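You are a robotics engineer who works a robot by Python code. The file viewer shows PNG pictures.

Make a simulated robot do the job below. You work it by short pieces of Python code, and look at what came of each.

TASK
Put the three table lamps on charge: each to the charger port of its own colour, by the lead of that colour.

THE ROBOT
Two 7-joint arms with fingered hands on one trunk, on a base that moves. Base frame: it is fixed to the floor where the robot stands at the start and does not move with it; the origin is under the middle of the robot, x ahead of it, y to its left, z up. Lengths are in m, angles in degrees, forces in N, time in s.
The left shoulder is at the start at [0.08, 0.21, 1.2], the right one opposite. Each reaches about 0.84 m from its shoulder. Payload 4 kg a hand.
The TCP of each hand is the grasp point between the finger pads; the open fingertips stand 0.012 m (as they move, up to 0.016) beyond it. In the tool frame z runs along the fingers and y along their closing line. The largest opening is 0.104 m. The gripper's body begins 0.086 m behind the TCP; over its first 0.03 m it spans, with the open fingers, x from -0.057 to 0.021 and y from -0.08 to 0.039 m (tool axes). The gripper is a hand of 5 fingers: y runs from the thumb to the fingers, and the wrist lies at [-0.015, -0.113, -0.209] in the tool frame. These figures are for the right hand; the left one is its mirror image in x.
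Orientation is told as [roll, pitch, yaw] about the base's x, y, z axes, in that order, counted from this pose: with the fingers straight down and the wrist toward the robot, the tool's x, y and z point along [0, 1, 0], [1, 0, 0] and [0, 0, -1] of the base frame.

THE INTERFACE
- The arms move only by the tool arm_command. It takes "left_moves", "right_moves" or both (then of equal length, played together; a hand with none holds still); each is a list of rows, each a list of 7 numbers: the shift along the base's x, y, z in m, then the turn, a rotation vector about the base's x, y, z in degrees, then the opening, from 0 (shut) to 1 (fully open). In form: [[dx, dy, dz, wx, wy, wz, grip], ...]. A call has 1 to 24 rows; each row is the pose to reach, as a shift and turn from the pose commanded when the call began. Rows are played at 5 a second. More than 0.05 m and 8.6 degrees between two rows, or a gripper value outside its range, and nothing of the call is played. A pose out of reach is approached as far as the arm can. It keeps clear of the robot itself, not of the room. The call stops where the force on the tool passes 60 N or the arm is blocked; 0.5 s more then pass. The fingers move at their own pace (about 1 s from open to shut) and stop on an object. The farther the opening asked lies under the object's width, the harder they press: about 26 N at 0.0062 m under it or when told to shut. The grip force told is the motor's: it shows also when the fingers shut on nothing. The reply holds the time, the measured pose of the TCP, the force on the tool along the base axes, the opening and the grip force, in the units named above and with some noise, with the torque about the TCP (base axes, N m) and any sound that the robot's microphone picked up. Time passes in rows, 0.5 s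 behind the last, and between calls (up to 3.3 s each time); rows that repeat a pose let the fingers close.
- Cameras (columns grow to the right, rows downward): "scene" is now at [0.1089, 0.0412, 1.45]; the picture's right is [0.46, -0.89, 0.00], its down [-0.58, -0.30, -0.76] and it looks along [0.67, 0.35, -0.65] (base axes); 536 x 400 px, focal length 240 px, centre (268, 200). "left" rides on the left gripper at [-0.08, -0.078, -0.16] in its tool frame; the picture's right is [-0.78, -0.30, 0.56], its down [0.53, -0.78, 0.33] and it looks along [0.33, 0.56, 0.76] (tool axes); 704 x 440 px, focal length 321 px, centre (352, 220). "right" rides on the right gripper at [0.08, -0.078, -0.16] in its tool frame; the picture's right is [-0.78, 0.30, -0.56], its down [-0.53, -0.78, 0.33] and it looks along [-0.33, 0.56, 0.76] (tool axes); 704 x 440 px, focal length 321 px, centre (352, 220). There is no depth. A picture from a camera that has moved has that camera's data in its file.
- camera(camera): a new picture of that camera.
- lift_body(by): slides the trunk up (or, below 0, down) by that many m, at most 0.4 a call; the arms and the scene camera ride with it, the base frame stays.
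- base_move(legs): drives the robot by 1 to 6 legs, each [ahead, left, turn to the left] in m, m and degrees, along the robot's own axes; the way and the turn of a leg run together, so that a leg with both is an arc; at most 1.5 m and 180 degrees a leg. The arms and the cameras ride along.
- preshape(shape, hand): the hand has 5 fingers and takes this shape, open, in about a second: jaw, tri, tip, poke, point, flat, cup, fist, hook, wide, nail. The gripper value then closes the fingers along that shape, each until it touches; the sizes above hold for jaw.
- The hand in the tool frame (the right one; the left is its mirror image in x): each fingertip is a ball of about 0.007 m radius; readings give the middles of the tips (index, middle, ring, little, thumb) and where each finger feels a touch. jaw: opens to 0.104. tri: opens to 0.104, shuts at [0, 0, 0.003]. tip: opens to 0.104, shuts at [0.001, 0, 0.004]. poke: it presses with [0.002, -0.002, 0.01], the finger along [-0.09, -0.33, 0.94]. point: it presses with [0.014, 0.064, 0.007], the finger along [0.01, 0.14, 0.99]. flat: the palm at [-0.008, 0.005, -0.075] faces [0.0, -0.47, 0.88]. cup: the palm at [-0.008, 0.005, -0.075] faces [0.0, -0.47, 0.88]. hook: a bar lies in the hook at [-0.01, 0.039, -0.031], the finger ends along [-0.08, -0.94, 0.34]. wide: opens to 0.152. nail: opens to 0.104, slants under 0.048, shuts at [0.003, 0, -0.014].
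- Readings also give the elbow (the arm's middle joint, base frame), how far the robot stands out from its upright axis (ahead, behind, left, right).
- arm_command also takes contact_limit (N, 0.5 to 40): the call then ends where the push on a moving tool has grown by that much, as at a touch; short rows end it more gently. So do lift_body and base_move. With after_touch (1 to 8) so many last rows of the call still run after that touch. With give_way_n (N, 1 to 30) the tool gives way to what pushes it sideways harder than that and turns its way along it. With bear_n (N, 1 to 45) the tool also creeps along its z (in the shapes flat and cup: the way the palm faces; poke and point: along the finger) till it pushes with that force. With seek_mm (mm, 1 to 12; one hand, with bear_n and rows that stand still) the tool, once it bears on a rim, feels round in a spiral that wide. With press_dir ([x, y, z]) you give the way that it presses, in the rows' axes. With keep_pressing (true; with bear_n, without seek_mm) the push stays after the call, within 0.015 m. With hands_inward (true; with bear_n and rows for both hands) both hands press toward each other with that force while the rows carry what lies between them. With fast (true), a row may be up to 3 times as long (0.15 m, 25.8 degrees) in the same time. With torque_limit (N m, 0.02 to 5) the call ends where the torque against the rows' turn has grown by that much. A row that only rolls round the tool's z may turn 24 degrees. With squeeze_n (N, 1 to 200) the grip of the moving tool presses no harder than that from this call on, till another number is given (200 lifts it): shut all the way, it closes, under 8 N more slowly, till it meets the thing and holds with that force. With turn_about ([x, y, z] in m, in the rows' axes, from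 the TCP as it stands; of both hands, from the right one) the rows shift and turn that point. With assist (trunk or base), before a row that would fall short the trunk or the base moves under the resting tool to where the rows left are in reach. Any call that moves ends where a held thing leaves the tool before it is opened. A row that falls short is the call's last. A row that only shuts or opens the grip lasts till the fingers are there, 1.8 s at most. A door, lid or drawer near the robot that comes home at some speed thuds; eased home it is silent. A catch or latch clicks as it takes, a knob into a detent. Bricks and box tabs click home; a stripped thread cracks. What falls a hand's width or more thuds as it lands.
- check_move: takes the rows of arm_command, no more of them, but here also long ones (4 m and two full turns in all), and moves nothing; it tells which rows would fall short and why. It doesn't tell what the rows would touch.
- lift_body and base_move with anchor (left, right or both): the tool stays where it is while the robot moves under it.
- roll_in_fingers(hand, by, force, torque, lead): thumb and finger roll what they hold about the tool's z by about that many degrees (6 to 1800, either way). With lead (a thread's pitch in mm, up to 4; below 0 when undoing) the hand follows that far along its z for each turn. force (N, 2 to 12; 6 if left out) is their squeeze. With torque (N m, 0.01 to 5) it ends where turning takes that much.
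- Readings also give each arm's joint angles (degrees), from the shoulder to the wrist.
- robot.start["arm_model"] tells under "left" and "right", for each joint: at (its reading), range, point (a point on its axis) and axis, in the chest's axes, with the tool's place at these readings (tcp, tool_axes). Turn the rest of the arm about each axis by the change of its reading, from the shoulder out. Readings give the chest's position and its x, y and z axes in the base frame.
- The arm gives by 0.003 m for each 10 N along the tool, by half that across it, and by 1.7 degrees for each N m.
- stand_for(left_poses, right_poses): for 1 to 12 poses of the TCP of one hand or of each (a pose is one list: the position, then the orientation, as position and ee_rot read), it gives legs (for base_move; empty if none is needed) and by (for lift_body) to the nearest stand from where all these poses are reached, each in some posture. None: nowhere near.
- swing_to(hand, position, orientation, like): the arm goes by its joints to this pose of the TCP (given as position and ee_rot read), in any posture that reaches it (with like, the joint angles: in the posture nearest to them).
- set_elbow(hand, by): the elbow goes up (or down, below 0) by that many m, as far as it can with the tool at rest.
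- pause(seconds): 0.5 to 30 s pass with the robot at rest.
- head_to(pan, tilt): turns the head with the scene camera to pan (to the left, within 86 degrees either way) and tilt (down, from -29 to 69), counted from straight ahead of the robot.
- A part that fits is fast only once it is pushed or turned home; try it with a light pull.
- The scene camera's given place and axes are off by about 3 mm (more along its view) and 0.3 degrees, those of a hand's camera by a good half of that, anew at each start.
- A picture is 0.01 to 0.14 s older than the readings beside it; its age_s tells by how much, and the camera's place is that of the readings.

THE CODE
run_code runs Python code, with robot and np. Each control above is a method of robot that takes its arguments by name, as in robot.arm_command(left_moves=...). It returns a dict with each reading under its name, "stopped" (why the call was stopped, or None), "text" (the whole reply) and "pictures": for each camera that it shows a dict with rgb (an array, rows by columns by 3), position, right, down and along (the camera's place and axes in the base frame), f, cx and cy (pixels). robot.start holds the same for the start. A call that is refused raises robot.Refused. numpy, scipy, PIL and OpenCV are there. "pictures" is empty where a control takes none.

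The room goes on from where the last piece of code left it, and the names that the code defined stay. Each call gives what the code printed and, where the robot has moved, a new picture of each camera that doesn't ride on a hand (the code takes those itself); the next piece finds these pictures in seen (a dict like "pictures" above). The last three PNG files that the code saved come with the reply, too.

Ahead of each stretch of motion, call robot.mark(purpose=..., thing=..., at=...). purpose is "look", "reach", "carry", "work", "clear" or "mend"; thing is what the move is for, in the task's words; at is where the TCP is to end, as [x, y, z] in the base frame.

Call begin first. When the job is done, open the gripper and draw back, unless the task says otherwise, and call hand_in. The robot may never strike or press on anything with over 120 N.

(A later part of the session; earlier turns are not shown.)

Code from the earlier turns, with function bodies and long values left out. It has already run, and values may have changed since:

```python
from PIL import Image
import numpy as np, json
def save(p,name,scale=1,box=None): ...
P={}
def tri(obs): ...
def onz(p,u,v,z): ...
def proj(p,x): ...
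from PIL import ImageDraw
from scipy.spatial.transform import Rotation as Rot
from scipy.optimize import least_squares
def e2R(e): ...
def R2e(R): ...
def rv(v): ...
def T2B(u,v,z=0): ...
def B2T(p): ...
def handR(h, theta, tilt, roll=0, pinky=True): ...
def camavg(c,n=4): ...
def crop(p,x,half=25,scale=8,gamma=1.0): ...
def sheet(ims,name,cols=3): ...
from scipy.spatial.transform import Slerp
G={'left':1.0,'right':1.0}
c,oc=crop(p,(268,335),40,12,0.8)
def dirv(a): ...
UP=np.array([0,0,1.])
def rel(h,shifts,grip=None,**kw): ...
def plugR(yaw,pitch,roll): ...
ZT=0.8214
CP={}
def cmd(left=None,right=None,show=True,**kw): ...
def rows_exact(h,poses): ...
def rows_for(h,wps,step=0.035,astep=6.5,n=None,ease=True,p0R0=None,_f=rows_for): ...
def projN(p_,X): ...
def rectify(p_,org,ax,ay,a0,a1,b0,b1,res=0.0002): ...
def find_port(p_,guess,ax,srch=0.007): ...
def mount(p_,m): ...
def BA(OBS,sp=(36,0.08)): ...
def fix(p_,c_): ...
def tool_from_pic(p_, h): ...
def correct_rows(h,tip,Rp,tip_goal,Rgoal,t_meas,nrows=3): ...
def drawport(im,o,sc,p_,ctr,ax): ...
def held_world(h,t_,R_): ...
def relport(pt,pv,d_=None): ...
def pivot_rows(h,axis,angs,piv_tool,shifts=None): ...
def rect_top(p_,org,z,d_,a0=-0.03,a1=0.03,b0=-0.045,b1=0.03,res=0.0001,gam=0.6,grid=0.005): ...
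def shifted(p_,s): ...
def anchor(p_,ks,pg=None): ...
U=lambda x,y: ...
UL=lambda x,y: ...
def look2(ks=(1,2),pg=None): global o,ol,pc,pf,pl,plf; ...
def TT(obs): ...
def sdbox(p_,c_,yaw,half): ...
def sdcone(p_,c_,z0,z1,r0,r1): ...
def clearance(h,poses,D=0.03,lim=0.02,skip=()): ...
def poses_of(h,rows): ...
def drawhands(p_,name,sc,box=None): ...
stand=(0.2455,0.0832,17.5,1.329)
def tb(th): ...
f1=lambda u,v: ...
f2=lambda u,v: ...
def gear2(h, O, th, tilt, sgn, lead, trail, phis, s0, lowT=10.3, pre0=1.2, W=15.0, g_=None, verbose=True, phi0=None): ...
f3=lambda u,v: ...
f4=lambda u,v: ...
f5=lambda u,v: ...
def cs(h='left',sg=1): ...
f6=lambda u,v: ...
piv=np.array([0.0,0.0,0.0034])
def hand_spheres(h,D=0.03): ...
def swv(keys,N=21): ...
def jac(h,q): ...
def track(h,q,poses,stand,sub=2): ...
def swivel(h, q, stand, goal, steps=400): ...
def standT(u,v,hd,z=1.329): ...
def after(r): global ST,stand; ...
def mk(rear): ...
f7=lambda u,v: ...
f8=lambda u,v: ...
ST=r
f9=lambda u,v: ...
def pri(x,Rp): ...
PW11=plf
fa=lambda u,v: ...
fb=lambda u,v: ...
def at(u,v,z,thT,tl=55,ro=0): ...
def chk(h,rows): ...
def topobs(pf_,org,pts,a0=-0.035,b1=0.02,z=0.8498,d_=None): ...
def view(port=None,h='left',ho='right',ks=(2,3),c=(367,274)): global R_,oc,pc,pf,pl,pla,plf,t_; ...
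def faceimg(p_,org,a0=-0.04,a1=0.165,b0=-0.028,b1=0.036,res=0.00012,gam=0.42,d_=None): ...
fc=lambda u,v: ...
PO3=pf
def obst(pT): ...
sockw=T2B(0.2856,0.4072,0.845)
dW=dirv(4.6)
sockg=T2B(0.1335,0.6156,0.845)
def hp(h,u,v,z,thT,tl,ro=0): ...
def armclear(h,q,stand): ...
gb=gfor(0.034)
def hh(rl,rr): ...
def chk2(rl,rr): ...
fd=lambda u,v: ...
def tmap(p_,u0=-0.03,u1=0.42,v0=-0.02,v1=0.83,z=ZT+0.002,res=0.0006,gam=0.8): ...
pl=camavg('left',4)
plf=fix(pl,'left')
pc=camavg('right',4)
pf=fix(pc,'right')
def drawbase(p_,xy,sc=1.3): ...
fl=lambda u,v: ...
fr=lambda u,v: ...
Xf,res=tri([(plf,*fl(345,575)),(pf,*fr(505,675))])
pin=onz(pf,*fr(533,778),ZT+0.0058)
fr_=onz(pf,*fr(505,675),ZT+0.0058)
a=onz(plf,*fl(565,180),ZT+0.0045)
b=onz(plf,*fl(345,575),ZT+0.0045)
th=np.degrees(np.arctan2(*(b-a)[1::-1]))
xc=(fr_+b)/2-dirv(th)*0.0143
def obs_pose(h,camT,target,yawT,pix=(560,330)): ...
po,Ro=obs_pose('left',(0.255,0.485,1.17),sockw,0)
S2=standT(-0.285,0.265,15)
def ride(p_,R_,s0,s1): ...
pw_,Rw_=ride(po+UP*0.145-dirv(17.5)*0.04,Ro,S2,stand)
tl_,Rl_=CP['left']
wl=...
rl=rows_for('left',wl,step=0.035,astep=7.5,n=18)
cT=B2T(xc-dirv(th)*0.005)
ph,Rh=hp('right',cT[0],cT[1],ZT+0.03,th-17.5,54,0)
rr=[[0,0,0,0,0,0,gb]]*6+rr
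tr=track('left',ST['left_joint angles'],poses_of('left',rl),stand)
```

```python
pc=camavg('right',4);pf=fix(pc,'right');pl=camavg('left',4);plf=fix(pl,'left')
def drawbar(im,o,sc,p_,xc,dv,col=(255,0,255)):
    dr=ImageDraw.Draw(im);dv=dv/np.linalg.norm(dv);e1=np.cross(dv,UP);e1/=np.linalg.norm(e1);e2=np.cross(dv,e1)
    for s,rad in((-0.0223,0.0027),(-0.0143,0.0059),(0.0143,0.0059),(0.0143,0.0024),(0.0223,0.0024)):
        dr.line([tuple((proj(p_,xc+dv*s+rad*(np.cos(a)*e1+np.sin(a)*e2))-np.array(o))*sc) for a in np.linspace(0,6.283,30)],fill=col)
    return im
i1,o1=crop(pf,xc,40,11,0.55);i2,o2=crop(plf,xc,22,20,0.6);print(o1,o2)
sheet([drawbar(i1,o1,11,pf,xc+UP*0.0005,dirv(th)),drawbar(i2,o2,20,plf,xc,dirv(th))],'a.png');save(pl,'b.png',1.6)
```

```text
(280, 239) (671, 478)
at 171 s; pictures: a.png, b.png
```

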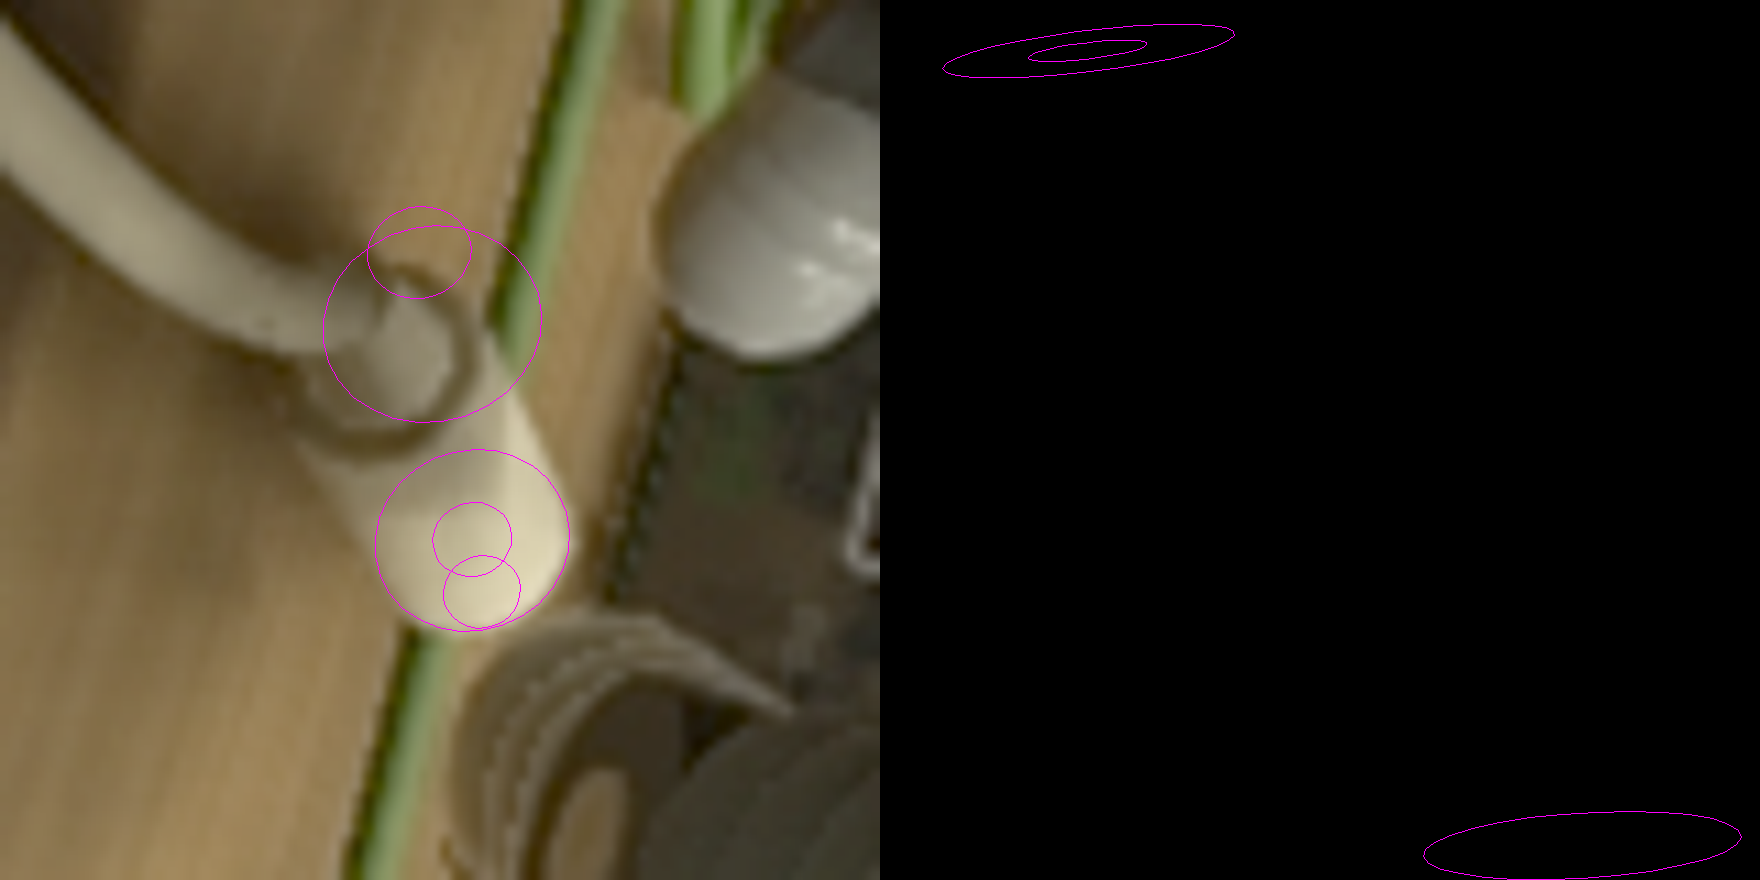

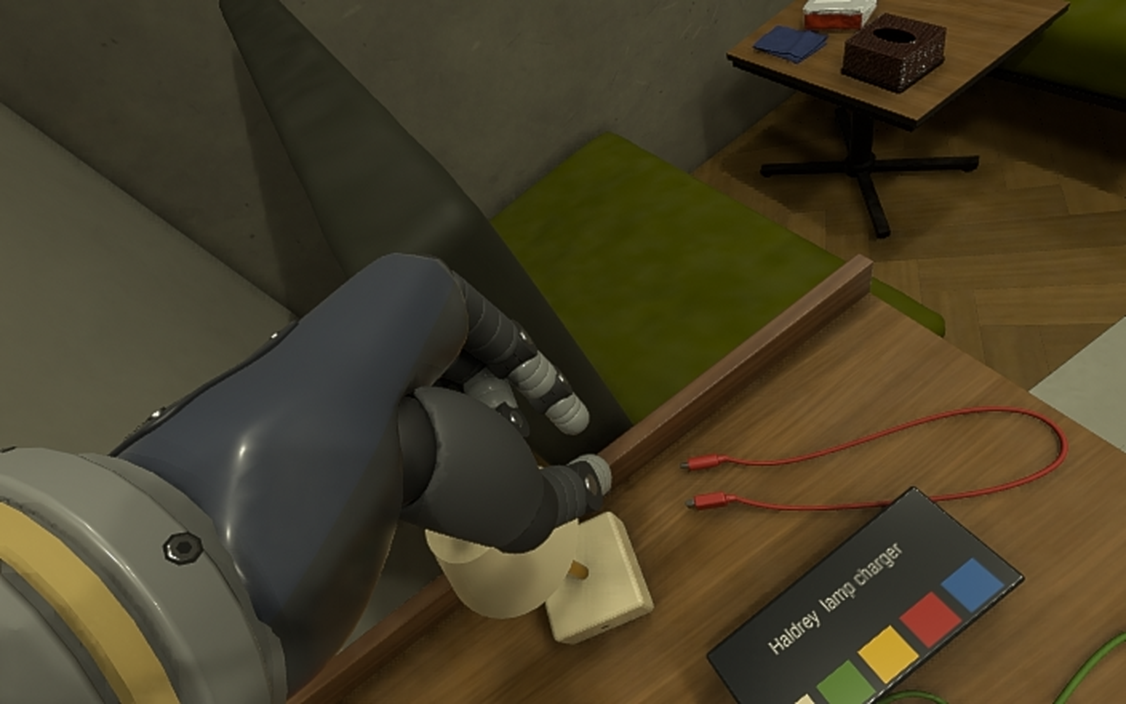

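```python
fr=lambda u,v:(280+u/11,239+v/11)
def barfit(obs,x0,ang0,prior=None):
    # obs: (pic, s along axis, uv)
    def f(x):
        dv=plugR(x[3],x[4],0)[:,0];r=[proj(p_,x[:3]+dv*s)-np.array(uv) for p_,s,uv in obs]
        if prior is not None: r.append(prior(x,dv))
        return np.concatenate(r)
    o=least_squares(f,np.r_[x0,ang0],x_scale=[1e-3]*3+[1]*2);return o.x[:3],o.x[3:],o.fun.round(1)
ob=[(pf,-0.0143,fr(385,368)),(pf,0.0143,fr(472,540))]
x2,a2,res=barfit(ob,xc,[th,0],prior=lambda x,dv:[((x[:3]+dv*0.0143)-(xc+dirv(th)*0.0143))@dirv(th)*1000]);print(B2T(x2),a2-[17.5,0],res)
print(B2T(pf['position']))
ps=camavg('scene',5);tmap(ps,u0=-0.08,u1=0.2,v0=0.1,v1=0.5,res=0.0004).save('a.png')
```

```text
[0.0483 0.1962 0.8263] [-13.82752763   3.08713955] [-0.  0.  0.  0. -0.]
[-0.1528  0.1885  0.8714]
at 171 s; pictures: a.png
```

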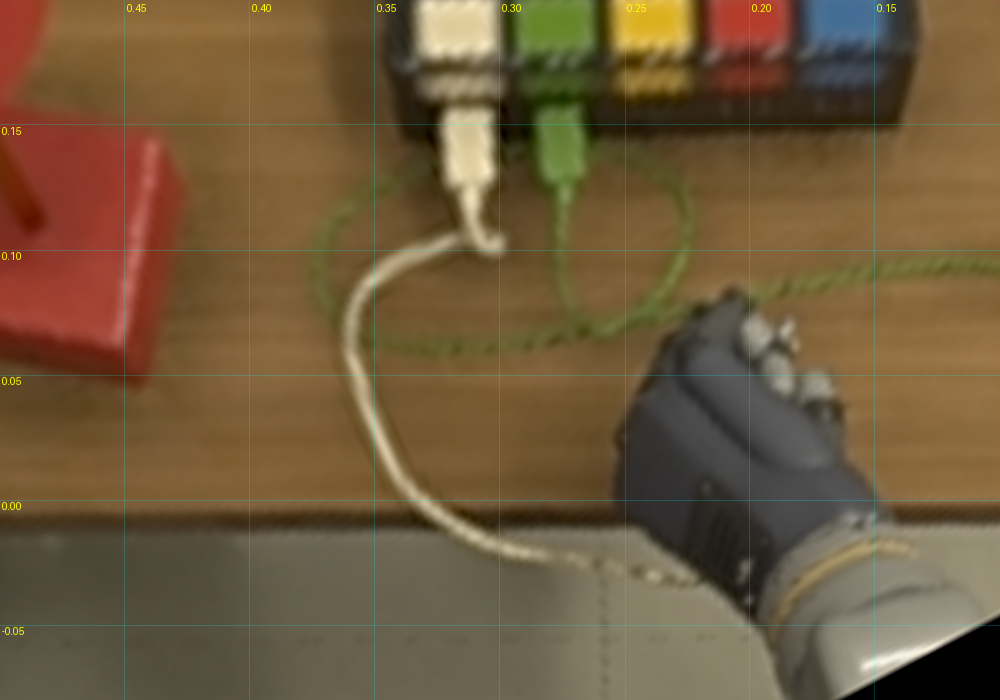

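```python
th=tb(-14.5);cT=B2T(x2-dirv(th)*0.004)
p_,R_=hp('right',cT[0],cT[1],ZT+0.0075,-14.5,54,0)
robot.mark(purpose='reach',thing="white lead's round plug (right hand)",at=[float(x) for x in p_])
t0,Ra=CP['right'];Rm=Slerp([0,1],Rot.from_matrix([Ra,R_]))
sq=[(t0+(p_-t0)*f+UP*z,Rm(min(1,f*1.5)).as_matrix(),G['right']) for f,z in((0.35,0),(0.7,0.001),(1,0.004),(1,0.0015),(1,-0.0005),(1,-0.002))]
r=cmd(right=rows_exact('right',sq),contact_limit=2)
r=rel('right',[UP*0.0002],grip=0,squeeze_n=4)
```

```text
t 172.5 stopped: stopped in row 4 (right hand): the force on the tool changed by as much as was asked; the commanded pose now lies on the row's line, as far along as the tool got {}
  right [0.6597, 0.1382, 0.829] [-54.3, 0.1, 92.7] F [-0.6, -0.3, -0.5] T [-0.01, -0.01, 0.02] w 0.0187 gf 0.1
     q [7.6, -18.5, -31.6, 85.6, 1.2, -7.9, -78.8] elbowT [-0.408  0.007  1.05 ] tips [0.0005, 0.0162, 0.0041] [0.0001, -0.0168, 0.0027]
   >> right joints allow a turn about the tool's z of: [300.0, -210.0]
   >> stopped in row 4 (right hand): the force on the tool changed by as much as was asked; the commanded pose now lies on the row's line, as far along as the tool got
t 173.4 stopped: None {}
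  right [0.6611, 0.1366, 0.8306] [-54.4, 0.0, 92.7] F [0.5, -1.4, 0.1] T [0.02, -0.02, 0.03] w 0.0075 gf 2.6
     q [7.1, -18.4, -31.2, 85.7, 1.4, -7.9, -78.9] elbowT [-0.405  0.006  1.046] tips [0.0014, 0.0091, 0.0039] [-0.0009, -0.0133, 0.0037]
   >> right_touch: [[0.0005, 0.0043, 0.0038], -, -, -, [0.0006, -0.0076, 0.0034]]
   >> right joints allow a turn about the tool's z of: [300.0, -210.0]
at 173 s; pictures: scene
```

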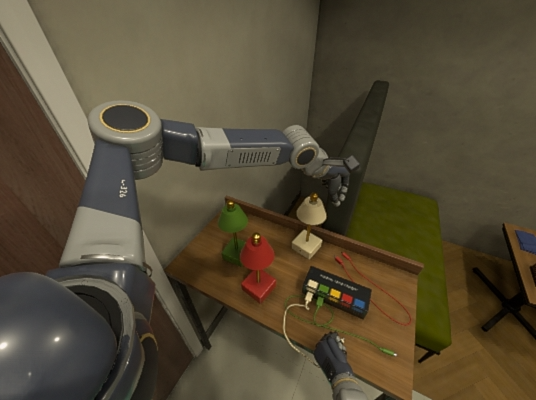

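```python
O=np.r_[x2[:2],ZT];pf=cs('right')
im,o=crop(pf,O+UP*0.006,36,12,0.55);drawbar(im,o,12,pf,x2,dirv(th)).save('b.png');print(o)
P0=B2T(CP['right'][0]+CP['right'][1]@piv)
wps=[hp('right',P0[0]+0.004,P0[1],0.86,-16,54)+(0,),hp('right',0.085,0.2,0.905,-22,54)+(0,),hp('right',0.15,0.195,0.915,-28,54)+(0,)]
rows=rows_for('right',wps,step=0.028)
print(len(rows),clearance('right',poses_of('right',rows)[1:],lim=0.035),chk('right',rows))
def lerpst(s0,s1,f): return tuple(np.array(s0)+(np.array(s1)-np.array(s0))*f)
for h,(p_,R_) in(('right',wps[-1][:2]),('left',CP['left'])):
    ps_=[ride(p_,R_,stand,lerpst(stand,S2,f)) for f in np.linspace(0,1,9)]
    print(h,B2T(ps_[-1][0]),clearance(h,ps_,lim=0.05))
```

```text
index 8.3 6.0 -5.2
thumb -14.1 8.0 -4.1
 touch 0 3.5 6.8 -4.8
 touch 4 -8.4 7.0 -5.2
(307, 247)
8 {'charger': (0.03, 'itip', 5)} every row is in reach
right [0.222  0.3848 0.917 ] {'red shade': (0.024, 'palm', 8), 'charger': (0.03, 'ttip', 0)}
left [0.3073 0.5274 1.1483] {'white shade': (0.042, 'itip', 3)}
at 174 s; pictures: scene, b.png
```

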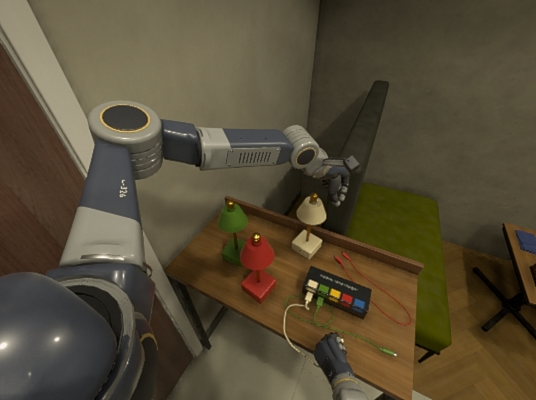

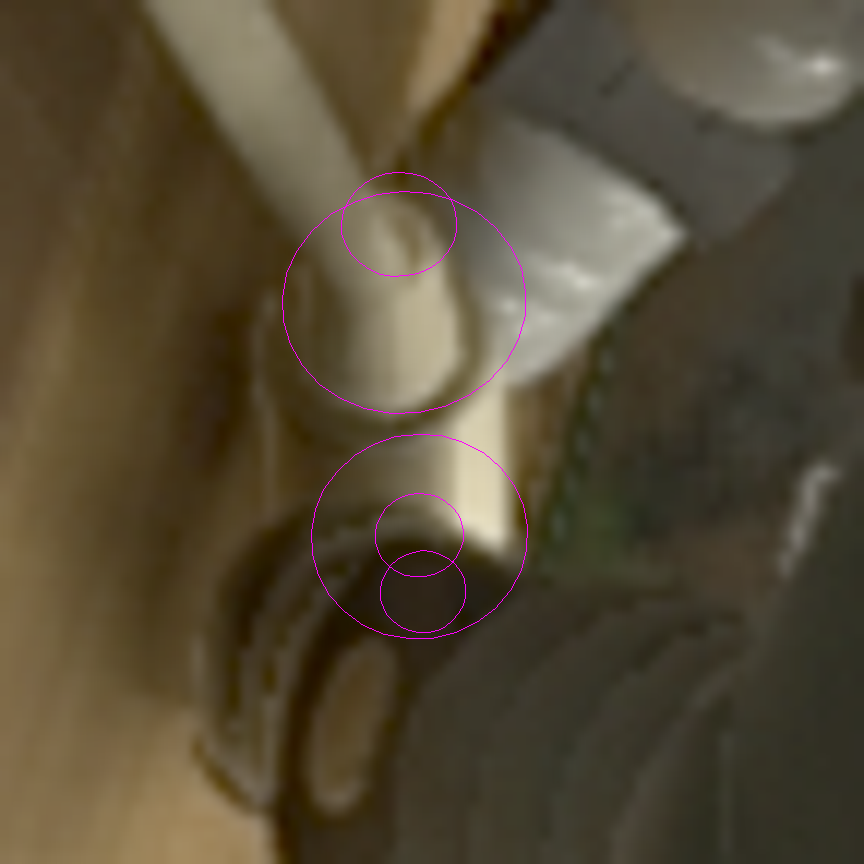

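```python
wps=[hp('right',P0[0]+0.004,P0[1],0.86,-16,54)+(0,),hp('right',0.085,0.195,0.902,-22,54)+(0,),hp('right',0.158,0.187,0.91,-28,54)+(0,)]
rows=rows_for('right',wps,step=0.028)
ps_=[ride(*wps[-1][:2],stand,lerpst(stand,S2,f)) for f in np.linspace(0,1,9)]
print(B2T(ps_[-1][0]),clearance('right',poses_of('right',rows)[1:]+ps_,lim=0.05))
robot.mark(purpose='carry',thing="white lead's round plug to the white lamp",at=[float(x) for x in sockw-dW*0.04])
r=cmd(right=rows,squeeze_n=5)
def leg_to(s1):
    d=rv([0,0,-stand[2]])@np.array([s1[0]-stand[0],s1[1]-stand[1],0]);return [float(d[0]),float(d[1]),float(s1[2]-stand[2])]
print(leg_to(S2))
```

```text
[0.2318 0.3791 0.912 ] {'red shade': (0.035, 'palm', 15), 'white shade': (0.049, 'lPIP', 15), 'charger': (0.025, 'ttip', 5), 'table': (0.036, 'iDIP', 0)}
t 176.0 stopped: None {}
  right [0.7738, 0.161, 0.9135] [-54.2, -0.2, 80.0] F [-0.4, 0.6, -0.6] T [-0.02, 0.0, 0.0] w 0.0066 gf 2.9
     q [80.8, -13.2, -100.2, 86.5, -21.9, -26.9, -56.4] elbowT [-0.324  0.062  1.037] tips [0.0014, 0.0091, 0.0039] [-0.0001, -0.0135, 0.0031]
   >> right_touch: [[0.0024, 0.0042, 0.004], -, -, -, [0.0012, -0.007, 0.0041]]
   >> right joints allow a turn about the tool's z of: [110.0, -70.0]
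[0.08843227637449898, 0.054738754998464645, 14.8]
at 176 s; pictures: scene
```

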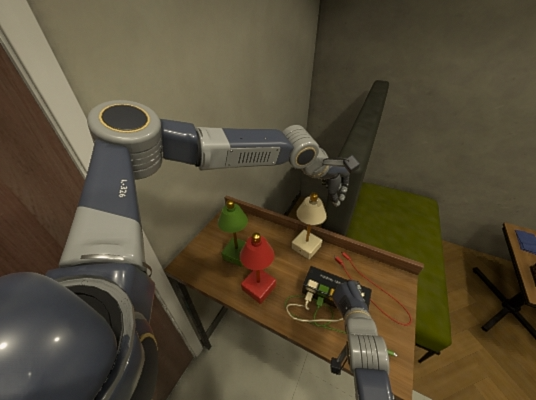

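```python
r=robot.base_move(legs=[[0.0947,0.0429,14.8]]);after(r)
print(B2T(CP['right'][0]),B2T(CP['left'][0]))
```

```text
t 178.9 stopped: None {}
  left [0.8183, 0.5362, 1.1472] [-13.4, -4.7, 18.6] F [0.0, -0.7, 0.4] T [-0.02, 0.04, 0.0] w 0.01 gf 0.1
     q [35.0, 100.4, -100.7, 75.7, 92.6, -39.5, 34.2] elbowT [-0.09   0.725  1.382] tips [-0.0003, 0.012, 0.0044] [0.0006, -0.0144, 0.0033]
  right [0.7911, 0.3707, 0.9131] [-54.1, -0.2, 94.8] F [0.0, 0.1, 0.2] T [-0.02, -0.02, 0.0] w 0.0055 gf 2.6
     q [80.0, -14.2, -98.4, 87.0, -21.0, -26.9, -58.5] elbowT [-0.202  0.139  1.034] tips [0.0014, 0.0091, 0.0039] [-0.0001, -0.0135, 0.0031]
   >> right_touch: [[0.0019, 0.005, 0.0044], -, -, -, [0.0018, -0.0073, 0.004]]
stand [-0.283   0.2684  0.    ] (0.3314, 0.1079, 32.6, 1.3245)
[0.2345 0.3808 0.9131] [0.3102 0.5305 1.1472]
at 179 s; pictures: scene
```

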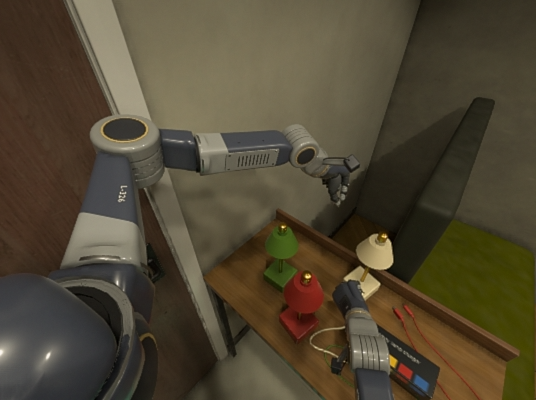

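```python
pc=camavg('right',5);pf=fix(pc,'right');PB1=pf;save(pc,'b.png',1.6)
t_,R_=tool_from_pic(pc,'right')
i1,o1=crop(pf,sockw,20,20,0.7);i2,o2=crop(pf,t_+R_@[0,0,0.003],32,12,0.55);print(o1,o2,proj(pf,sockw));sheet([i1,i2],'a.png')
pb=sockw-dW*(0.0273+0.016)+UP*0.0015+np.cross(UP,dW)*0.0014;Tb=B2T(pb)
Rb=handR('right',4.6,54,0)
wr=[hp('right',Tb[0]-0.004,Tb[1]-0.004,0.875,-12.9,54)+(0,),(pb-Rb@piv,Rb,0)]
rr=rows_for('right',wr,step=0.02,n=7);rl=rows_for('left',[(po,Ro,G['left'])],n=7)
print(clearance('right',poses_of('right',rr),D=0.023,lim=0.03),clearance('left',poses_of('left',rl),lim=0.06),hh(rl,rr),chk2(rl,rr))
for h,rw in(('left',rl),('right',rr)):
    x_=track(h,ST[h+'_joint angles'],poses_of(h,rw),stand)[-1];print(x_,armclear(h,x_[0],stand))
```

```text
(262, 216) (313, 249) [281.8887067  235.99232088]
{'red shade': (0.024, 'flange', 3), 'charger': (0.019, 'thenar', 6), 'table': (0.024, 'iDIP', 6)} {'green shade': (0.056, 'wrist', 6)} (np.float64(0.138), 6) every row is in reach
left 
(array([  25.,   82., -108.,   58.,   87.,  -27.,   28.]), array([-0.047,  0.696,  1.292]), 0.0003) {}
(array([  94.,  -25., -101.,   67.,  -30.,  -12.,  -61.]), array([-0.196,  0.199,  1.05 ]), 0.0001) {'red shade': 0.026}
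at 179 s; pictures: scene, b.png, a.png
```

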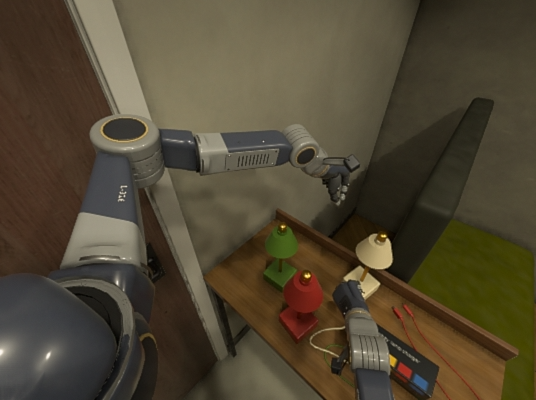

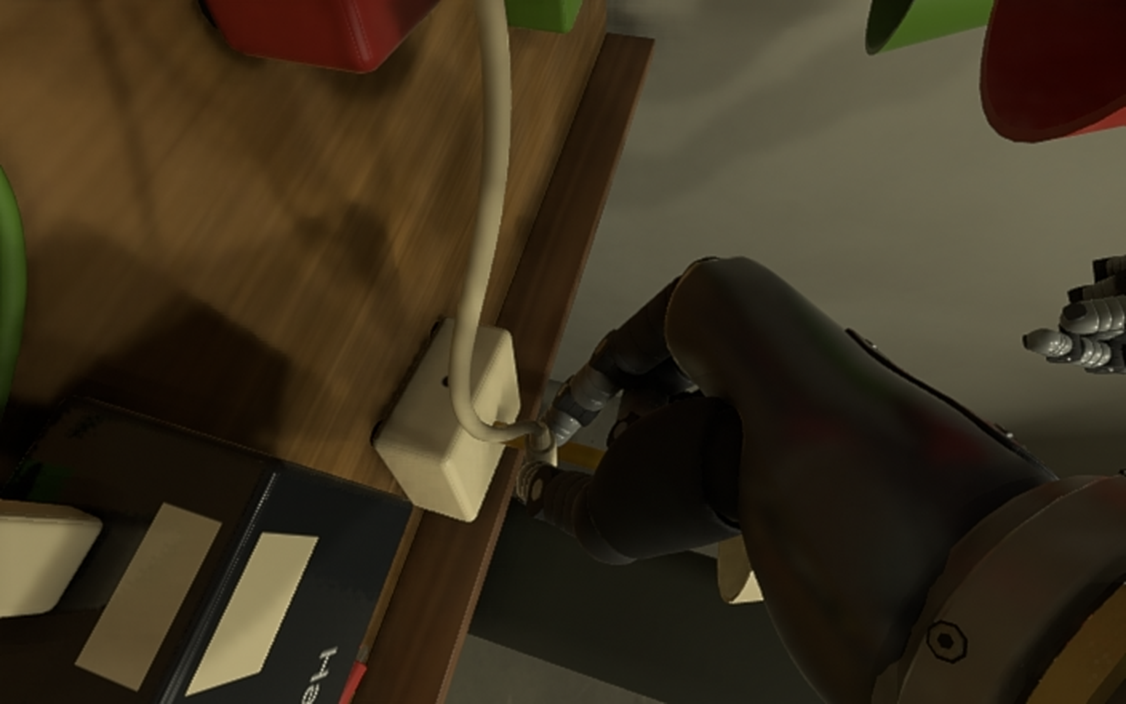

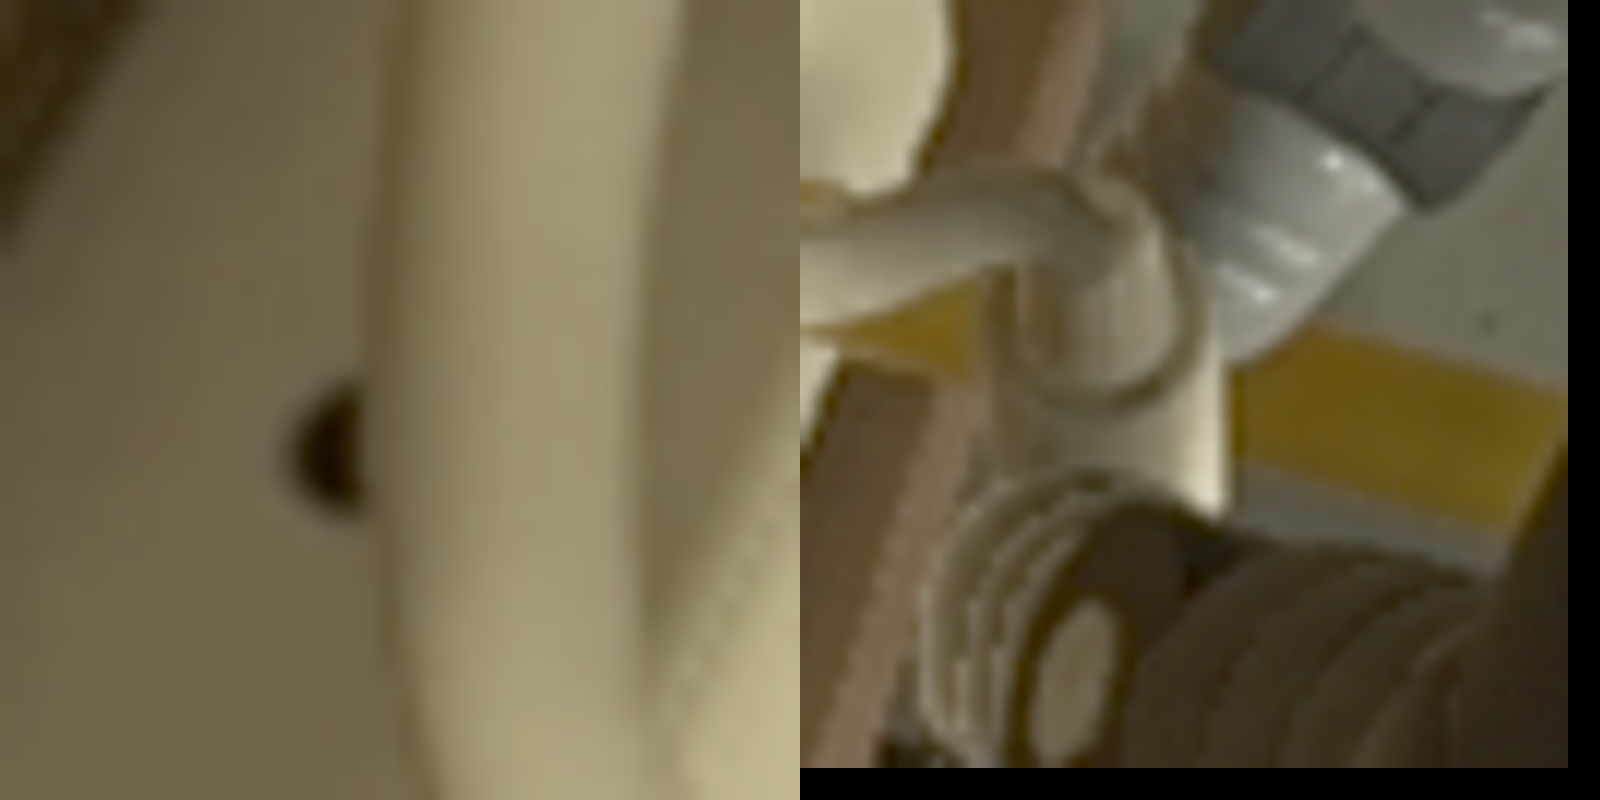

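```python
robot.mark(purpose='carry',thing="white lead's round plug to the white lamp",at=[float(x) for x in wr[-1][0]])
r=cmd(left=rl,right=rr,squeeze_n=6)
```

```text
t 181.0 stopped: None {}
  left [0.8535, 0.5433, 1.0036] [-13.6, -5.3, 18.4] F [-0.5, 0.5, 0.4] T [0.01, 0.02, 0.0] w 0.01 gf 0.1
     q [25.9, 81.8, -107.3, 58.8, 85.2, -27.1, 28.4] elbowT [-0.05   0.698  1.294] tips [-0.0003, 0.012, 0.0044] [0.0006, -0.0144, 0.0033]
  right [0.7864, 0.4074, 0.8482] [-54.1, -0.1, 94.8] F [0.2, 0.8, -0.7] T [0.02, 0.01, 0.0] w 0.0055 gf 3.2
     q [93.3, -24.3, -100.8, 66.7, -29.7, -10.9, -61.3] elbowT [-0.198  0.194  1.053] tips [0.0014, 0.0091, 0.0039] [-0.0001, -0.0135, 0.0031]
   >> right_touch: [[0.0021, 0.0049, 0.004], -, -, -, [0.0007, -0.0069, 0.0047]]
   >> left joints allow a turn about the tool's z of: [0.0, 0.0]
   >> right joints allow a turn about the tool's z of: [60.0, -40.0]
at 181 s; pictures: scene
```

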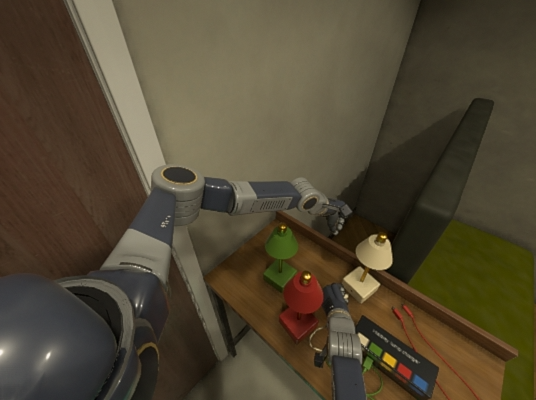

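```python
def view2(sock,d_,h='right',ho='left',c=None):
    global pl,pc,pown,ptop,t_,R_,oc
    a=camavg(h,5);b=camavg(ho,5);pown=fix(a,h);ptop=fix(b,ho);t_,R_=tool_from_pic(a,h)
    i1=rect_top(ptop,sock,sock[2],d_,a0=-0.05,a1=0.05,b0=-0.065,b1=0.03,res=0.0001,gam=0.75)
    im,oc=crop(pown,c or (338,272),40,12,0.55);print(oc,proj(pown,sock).round(1))
    sheet([i1,im],'a.png');return a,b
a,b=view2(sockw,dW);save(a,'b.png',1.6);save(b,'c.png',1.6)
```

```text
(298, 232) [343.9 306.8]
at 181 s; pictures: a.png, b.png, c.png
```

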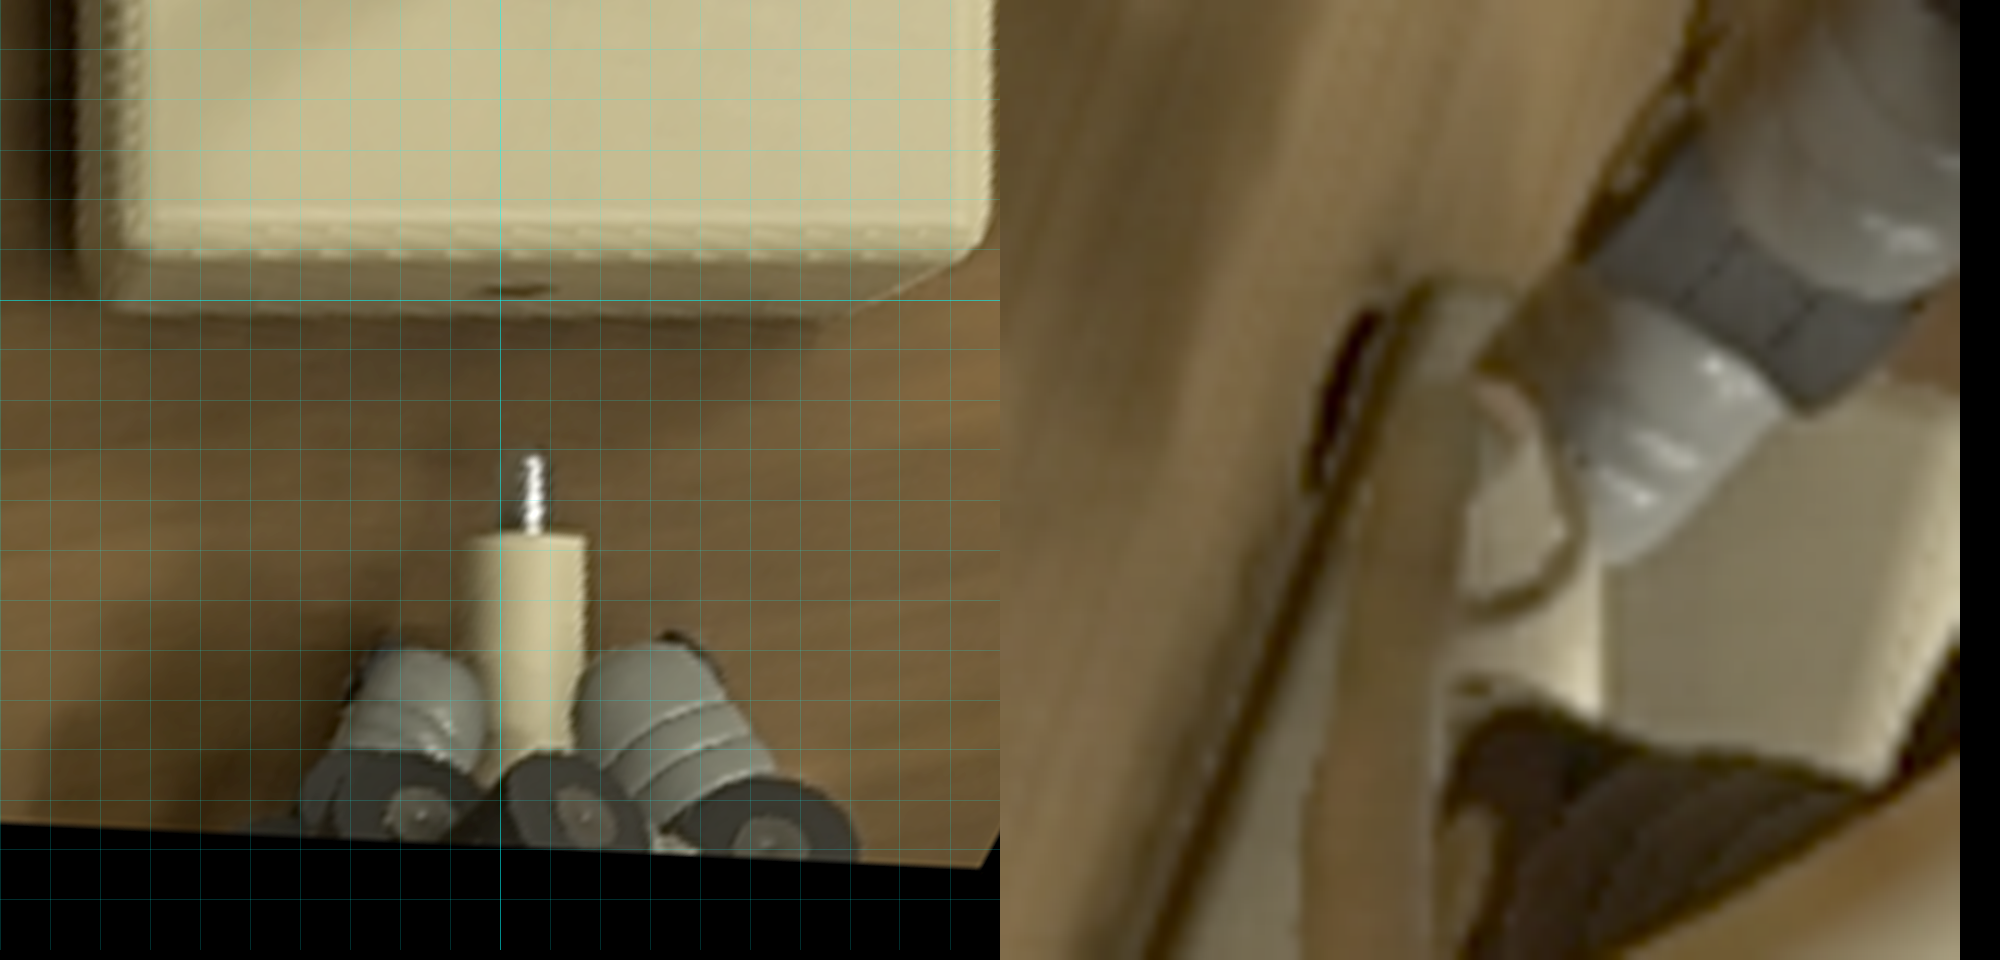

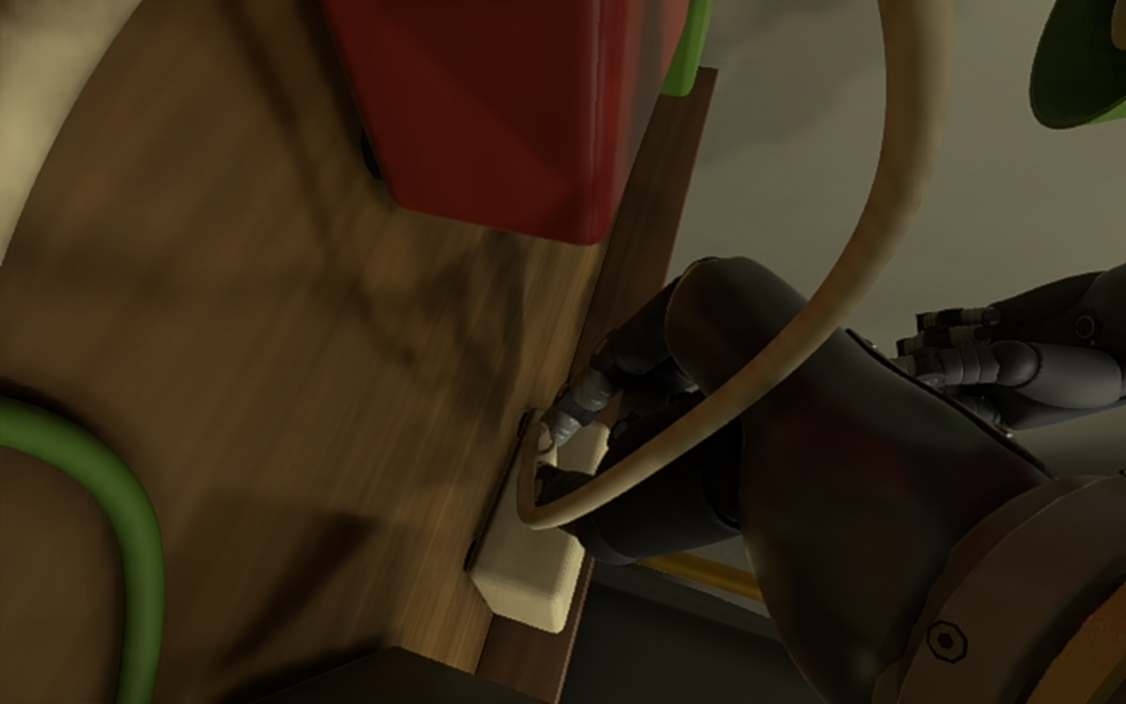

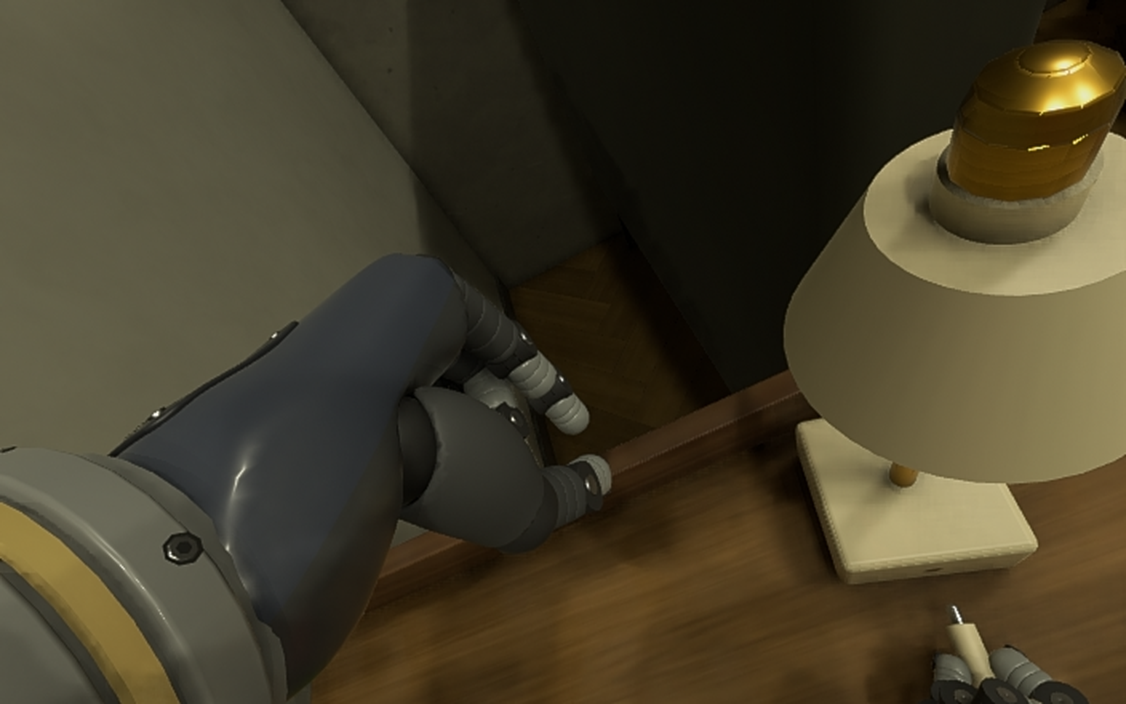

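```python
def lampface(p_,org,d_,res=0.0001,gam=0.55):
    n_=np.cross(UP,d_);a0,a1,b0,b1=-0.048,0.048,-0.028,0.026
    im=Image.fromarray((255*(rectify(p_,org,-n_,UP,a0,a1,b0,b1,res)/255.)**gam).astype('u1'));dr=ImageDraw.Draw(im,'RGBA')
    for b in np.arange(np.ceil(b0/0.005),b1/0.005)*0.005: dr.line([(0,(b1-b)/res),(im.width,(b1-b)/res)],fill=(0,255,255,140 if abs(b)<1e-6 else 45))
    for a in np.arange(np.ceil(a0/0.005),a1/0.005)*0.005: dr.line([((a-a0)/res,0),((a-a0)/res,im.height)],fill=(0,255,255,140 if abs(a)<1e-6 else 45))
    return im
sw=sockw+dW*0.0009-np.cross(UP,dW)*0.0017
sheet([lampface(PB1,sw,dW),lampface(pown,sw,dW),lampface(PO3,sw,dW),lampface(PW11,sockg,dirv(18))],'a.png',2)
im,o=crop(pown,(338,278),22,24,0.5);im.save('b.png');print(o)
```

```text
(316, 256)
at 181 s; pictures: a.png, b.png
```

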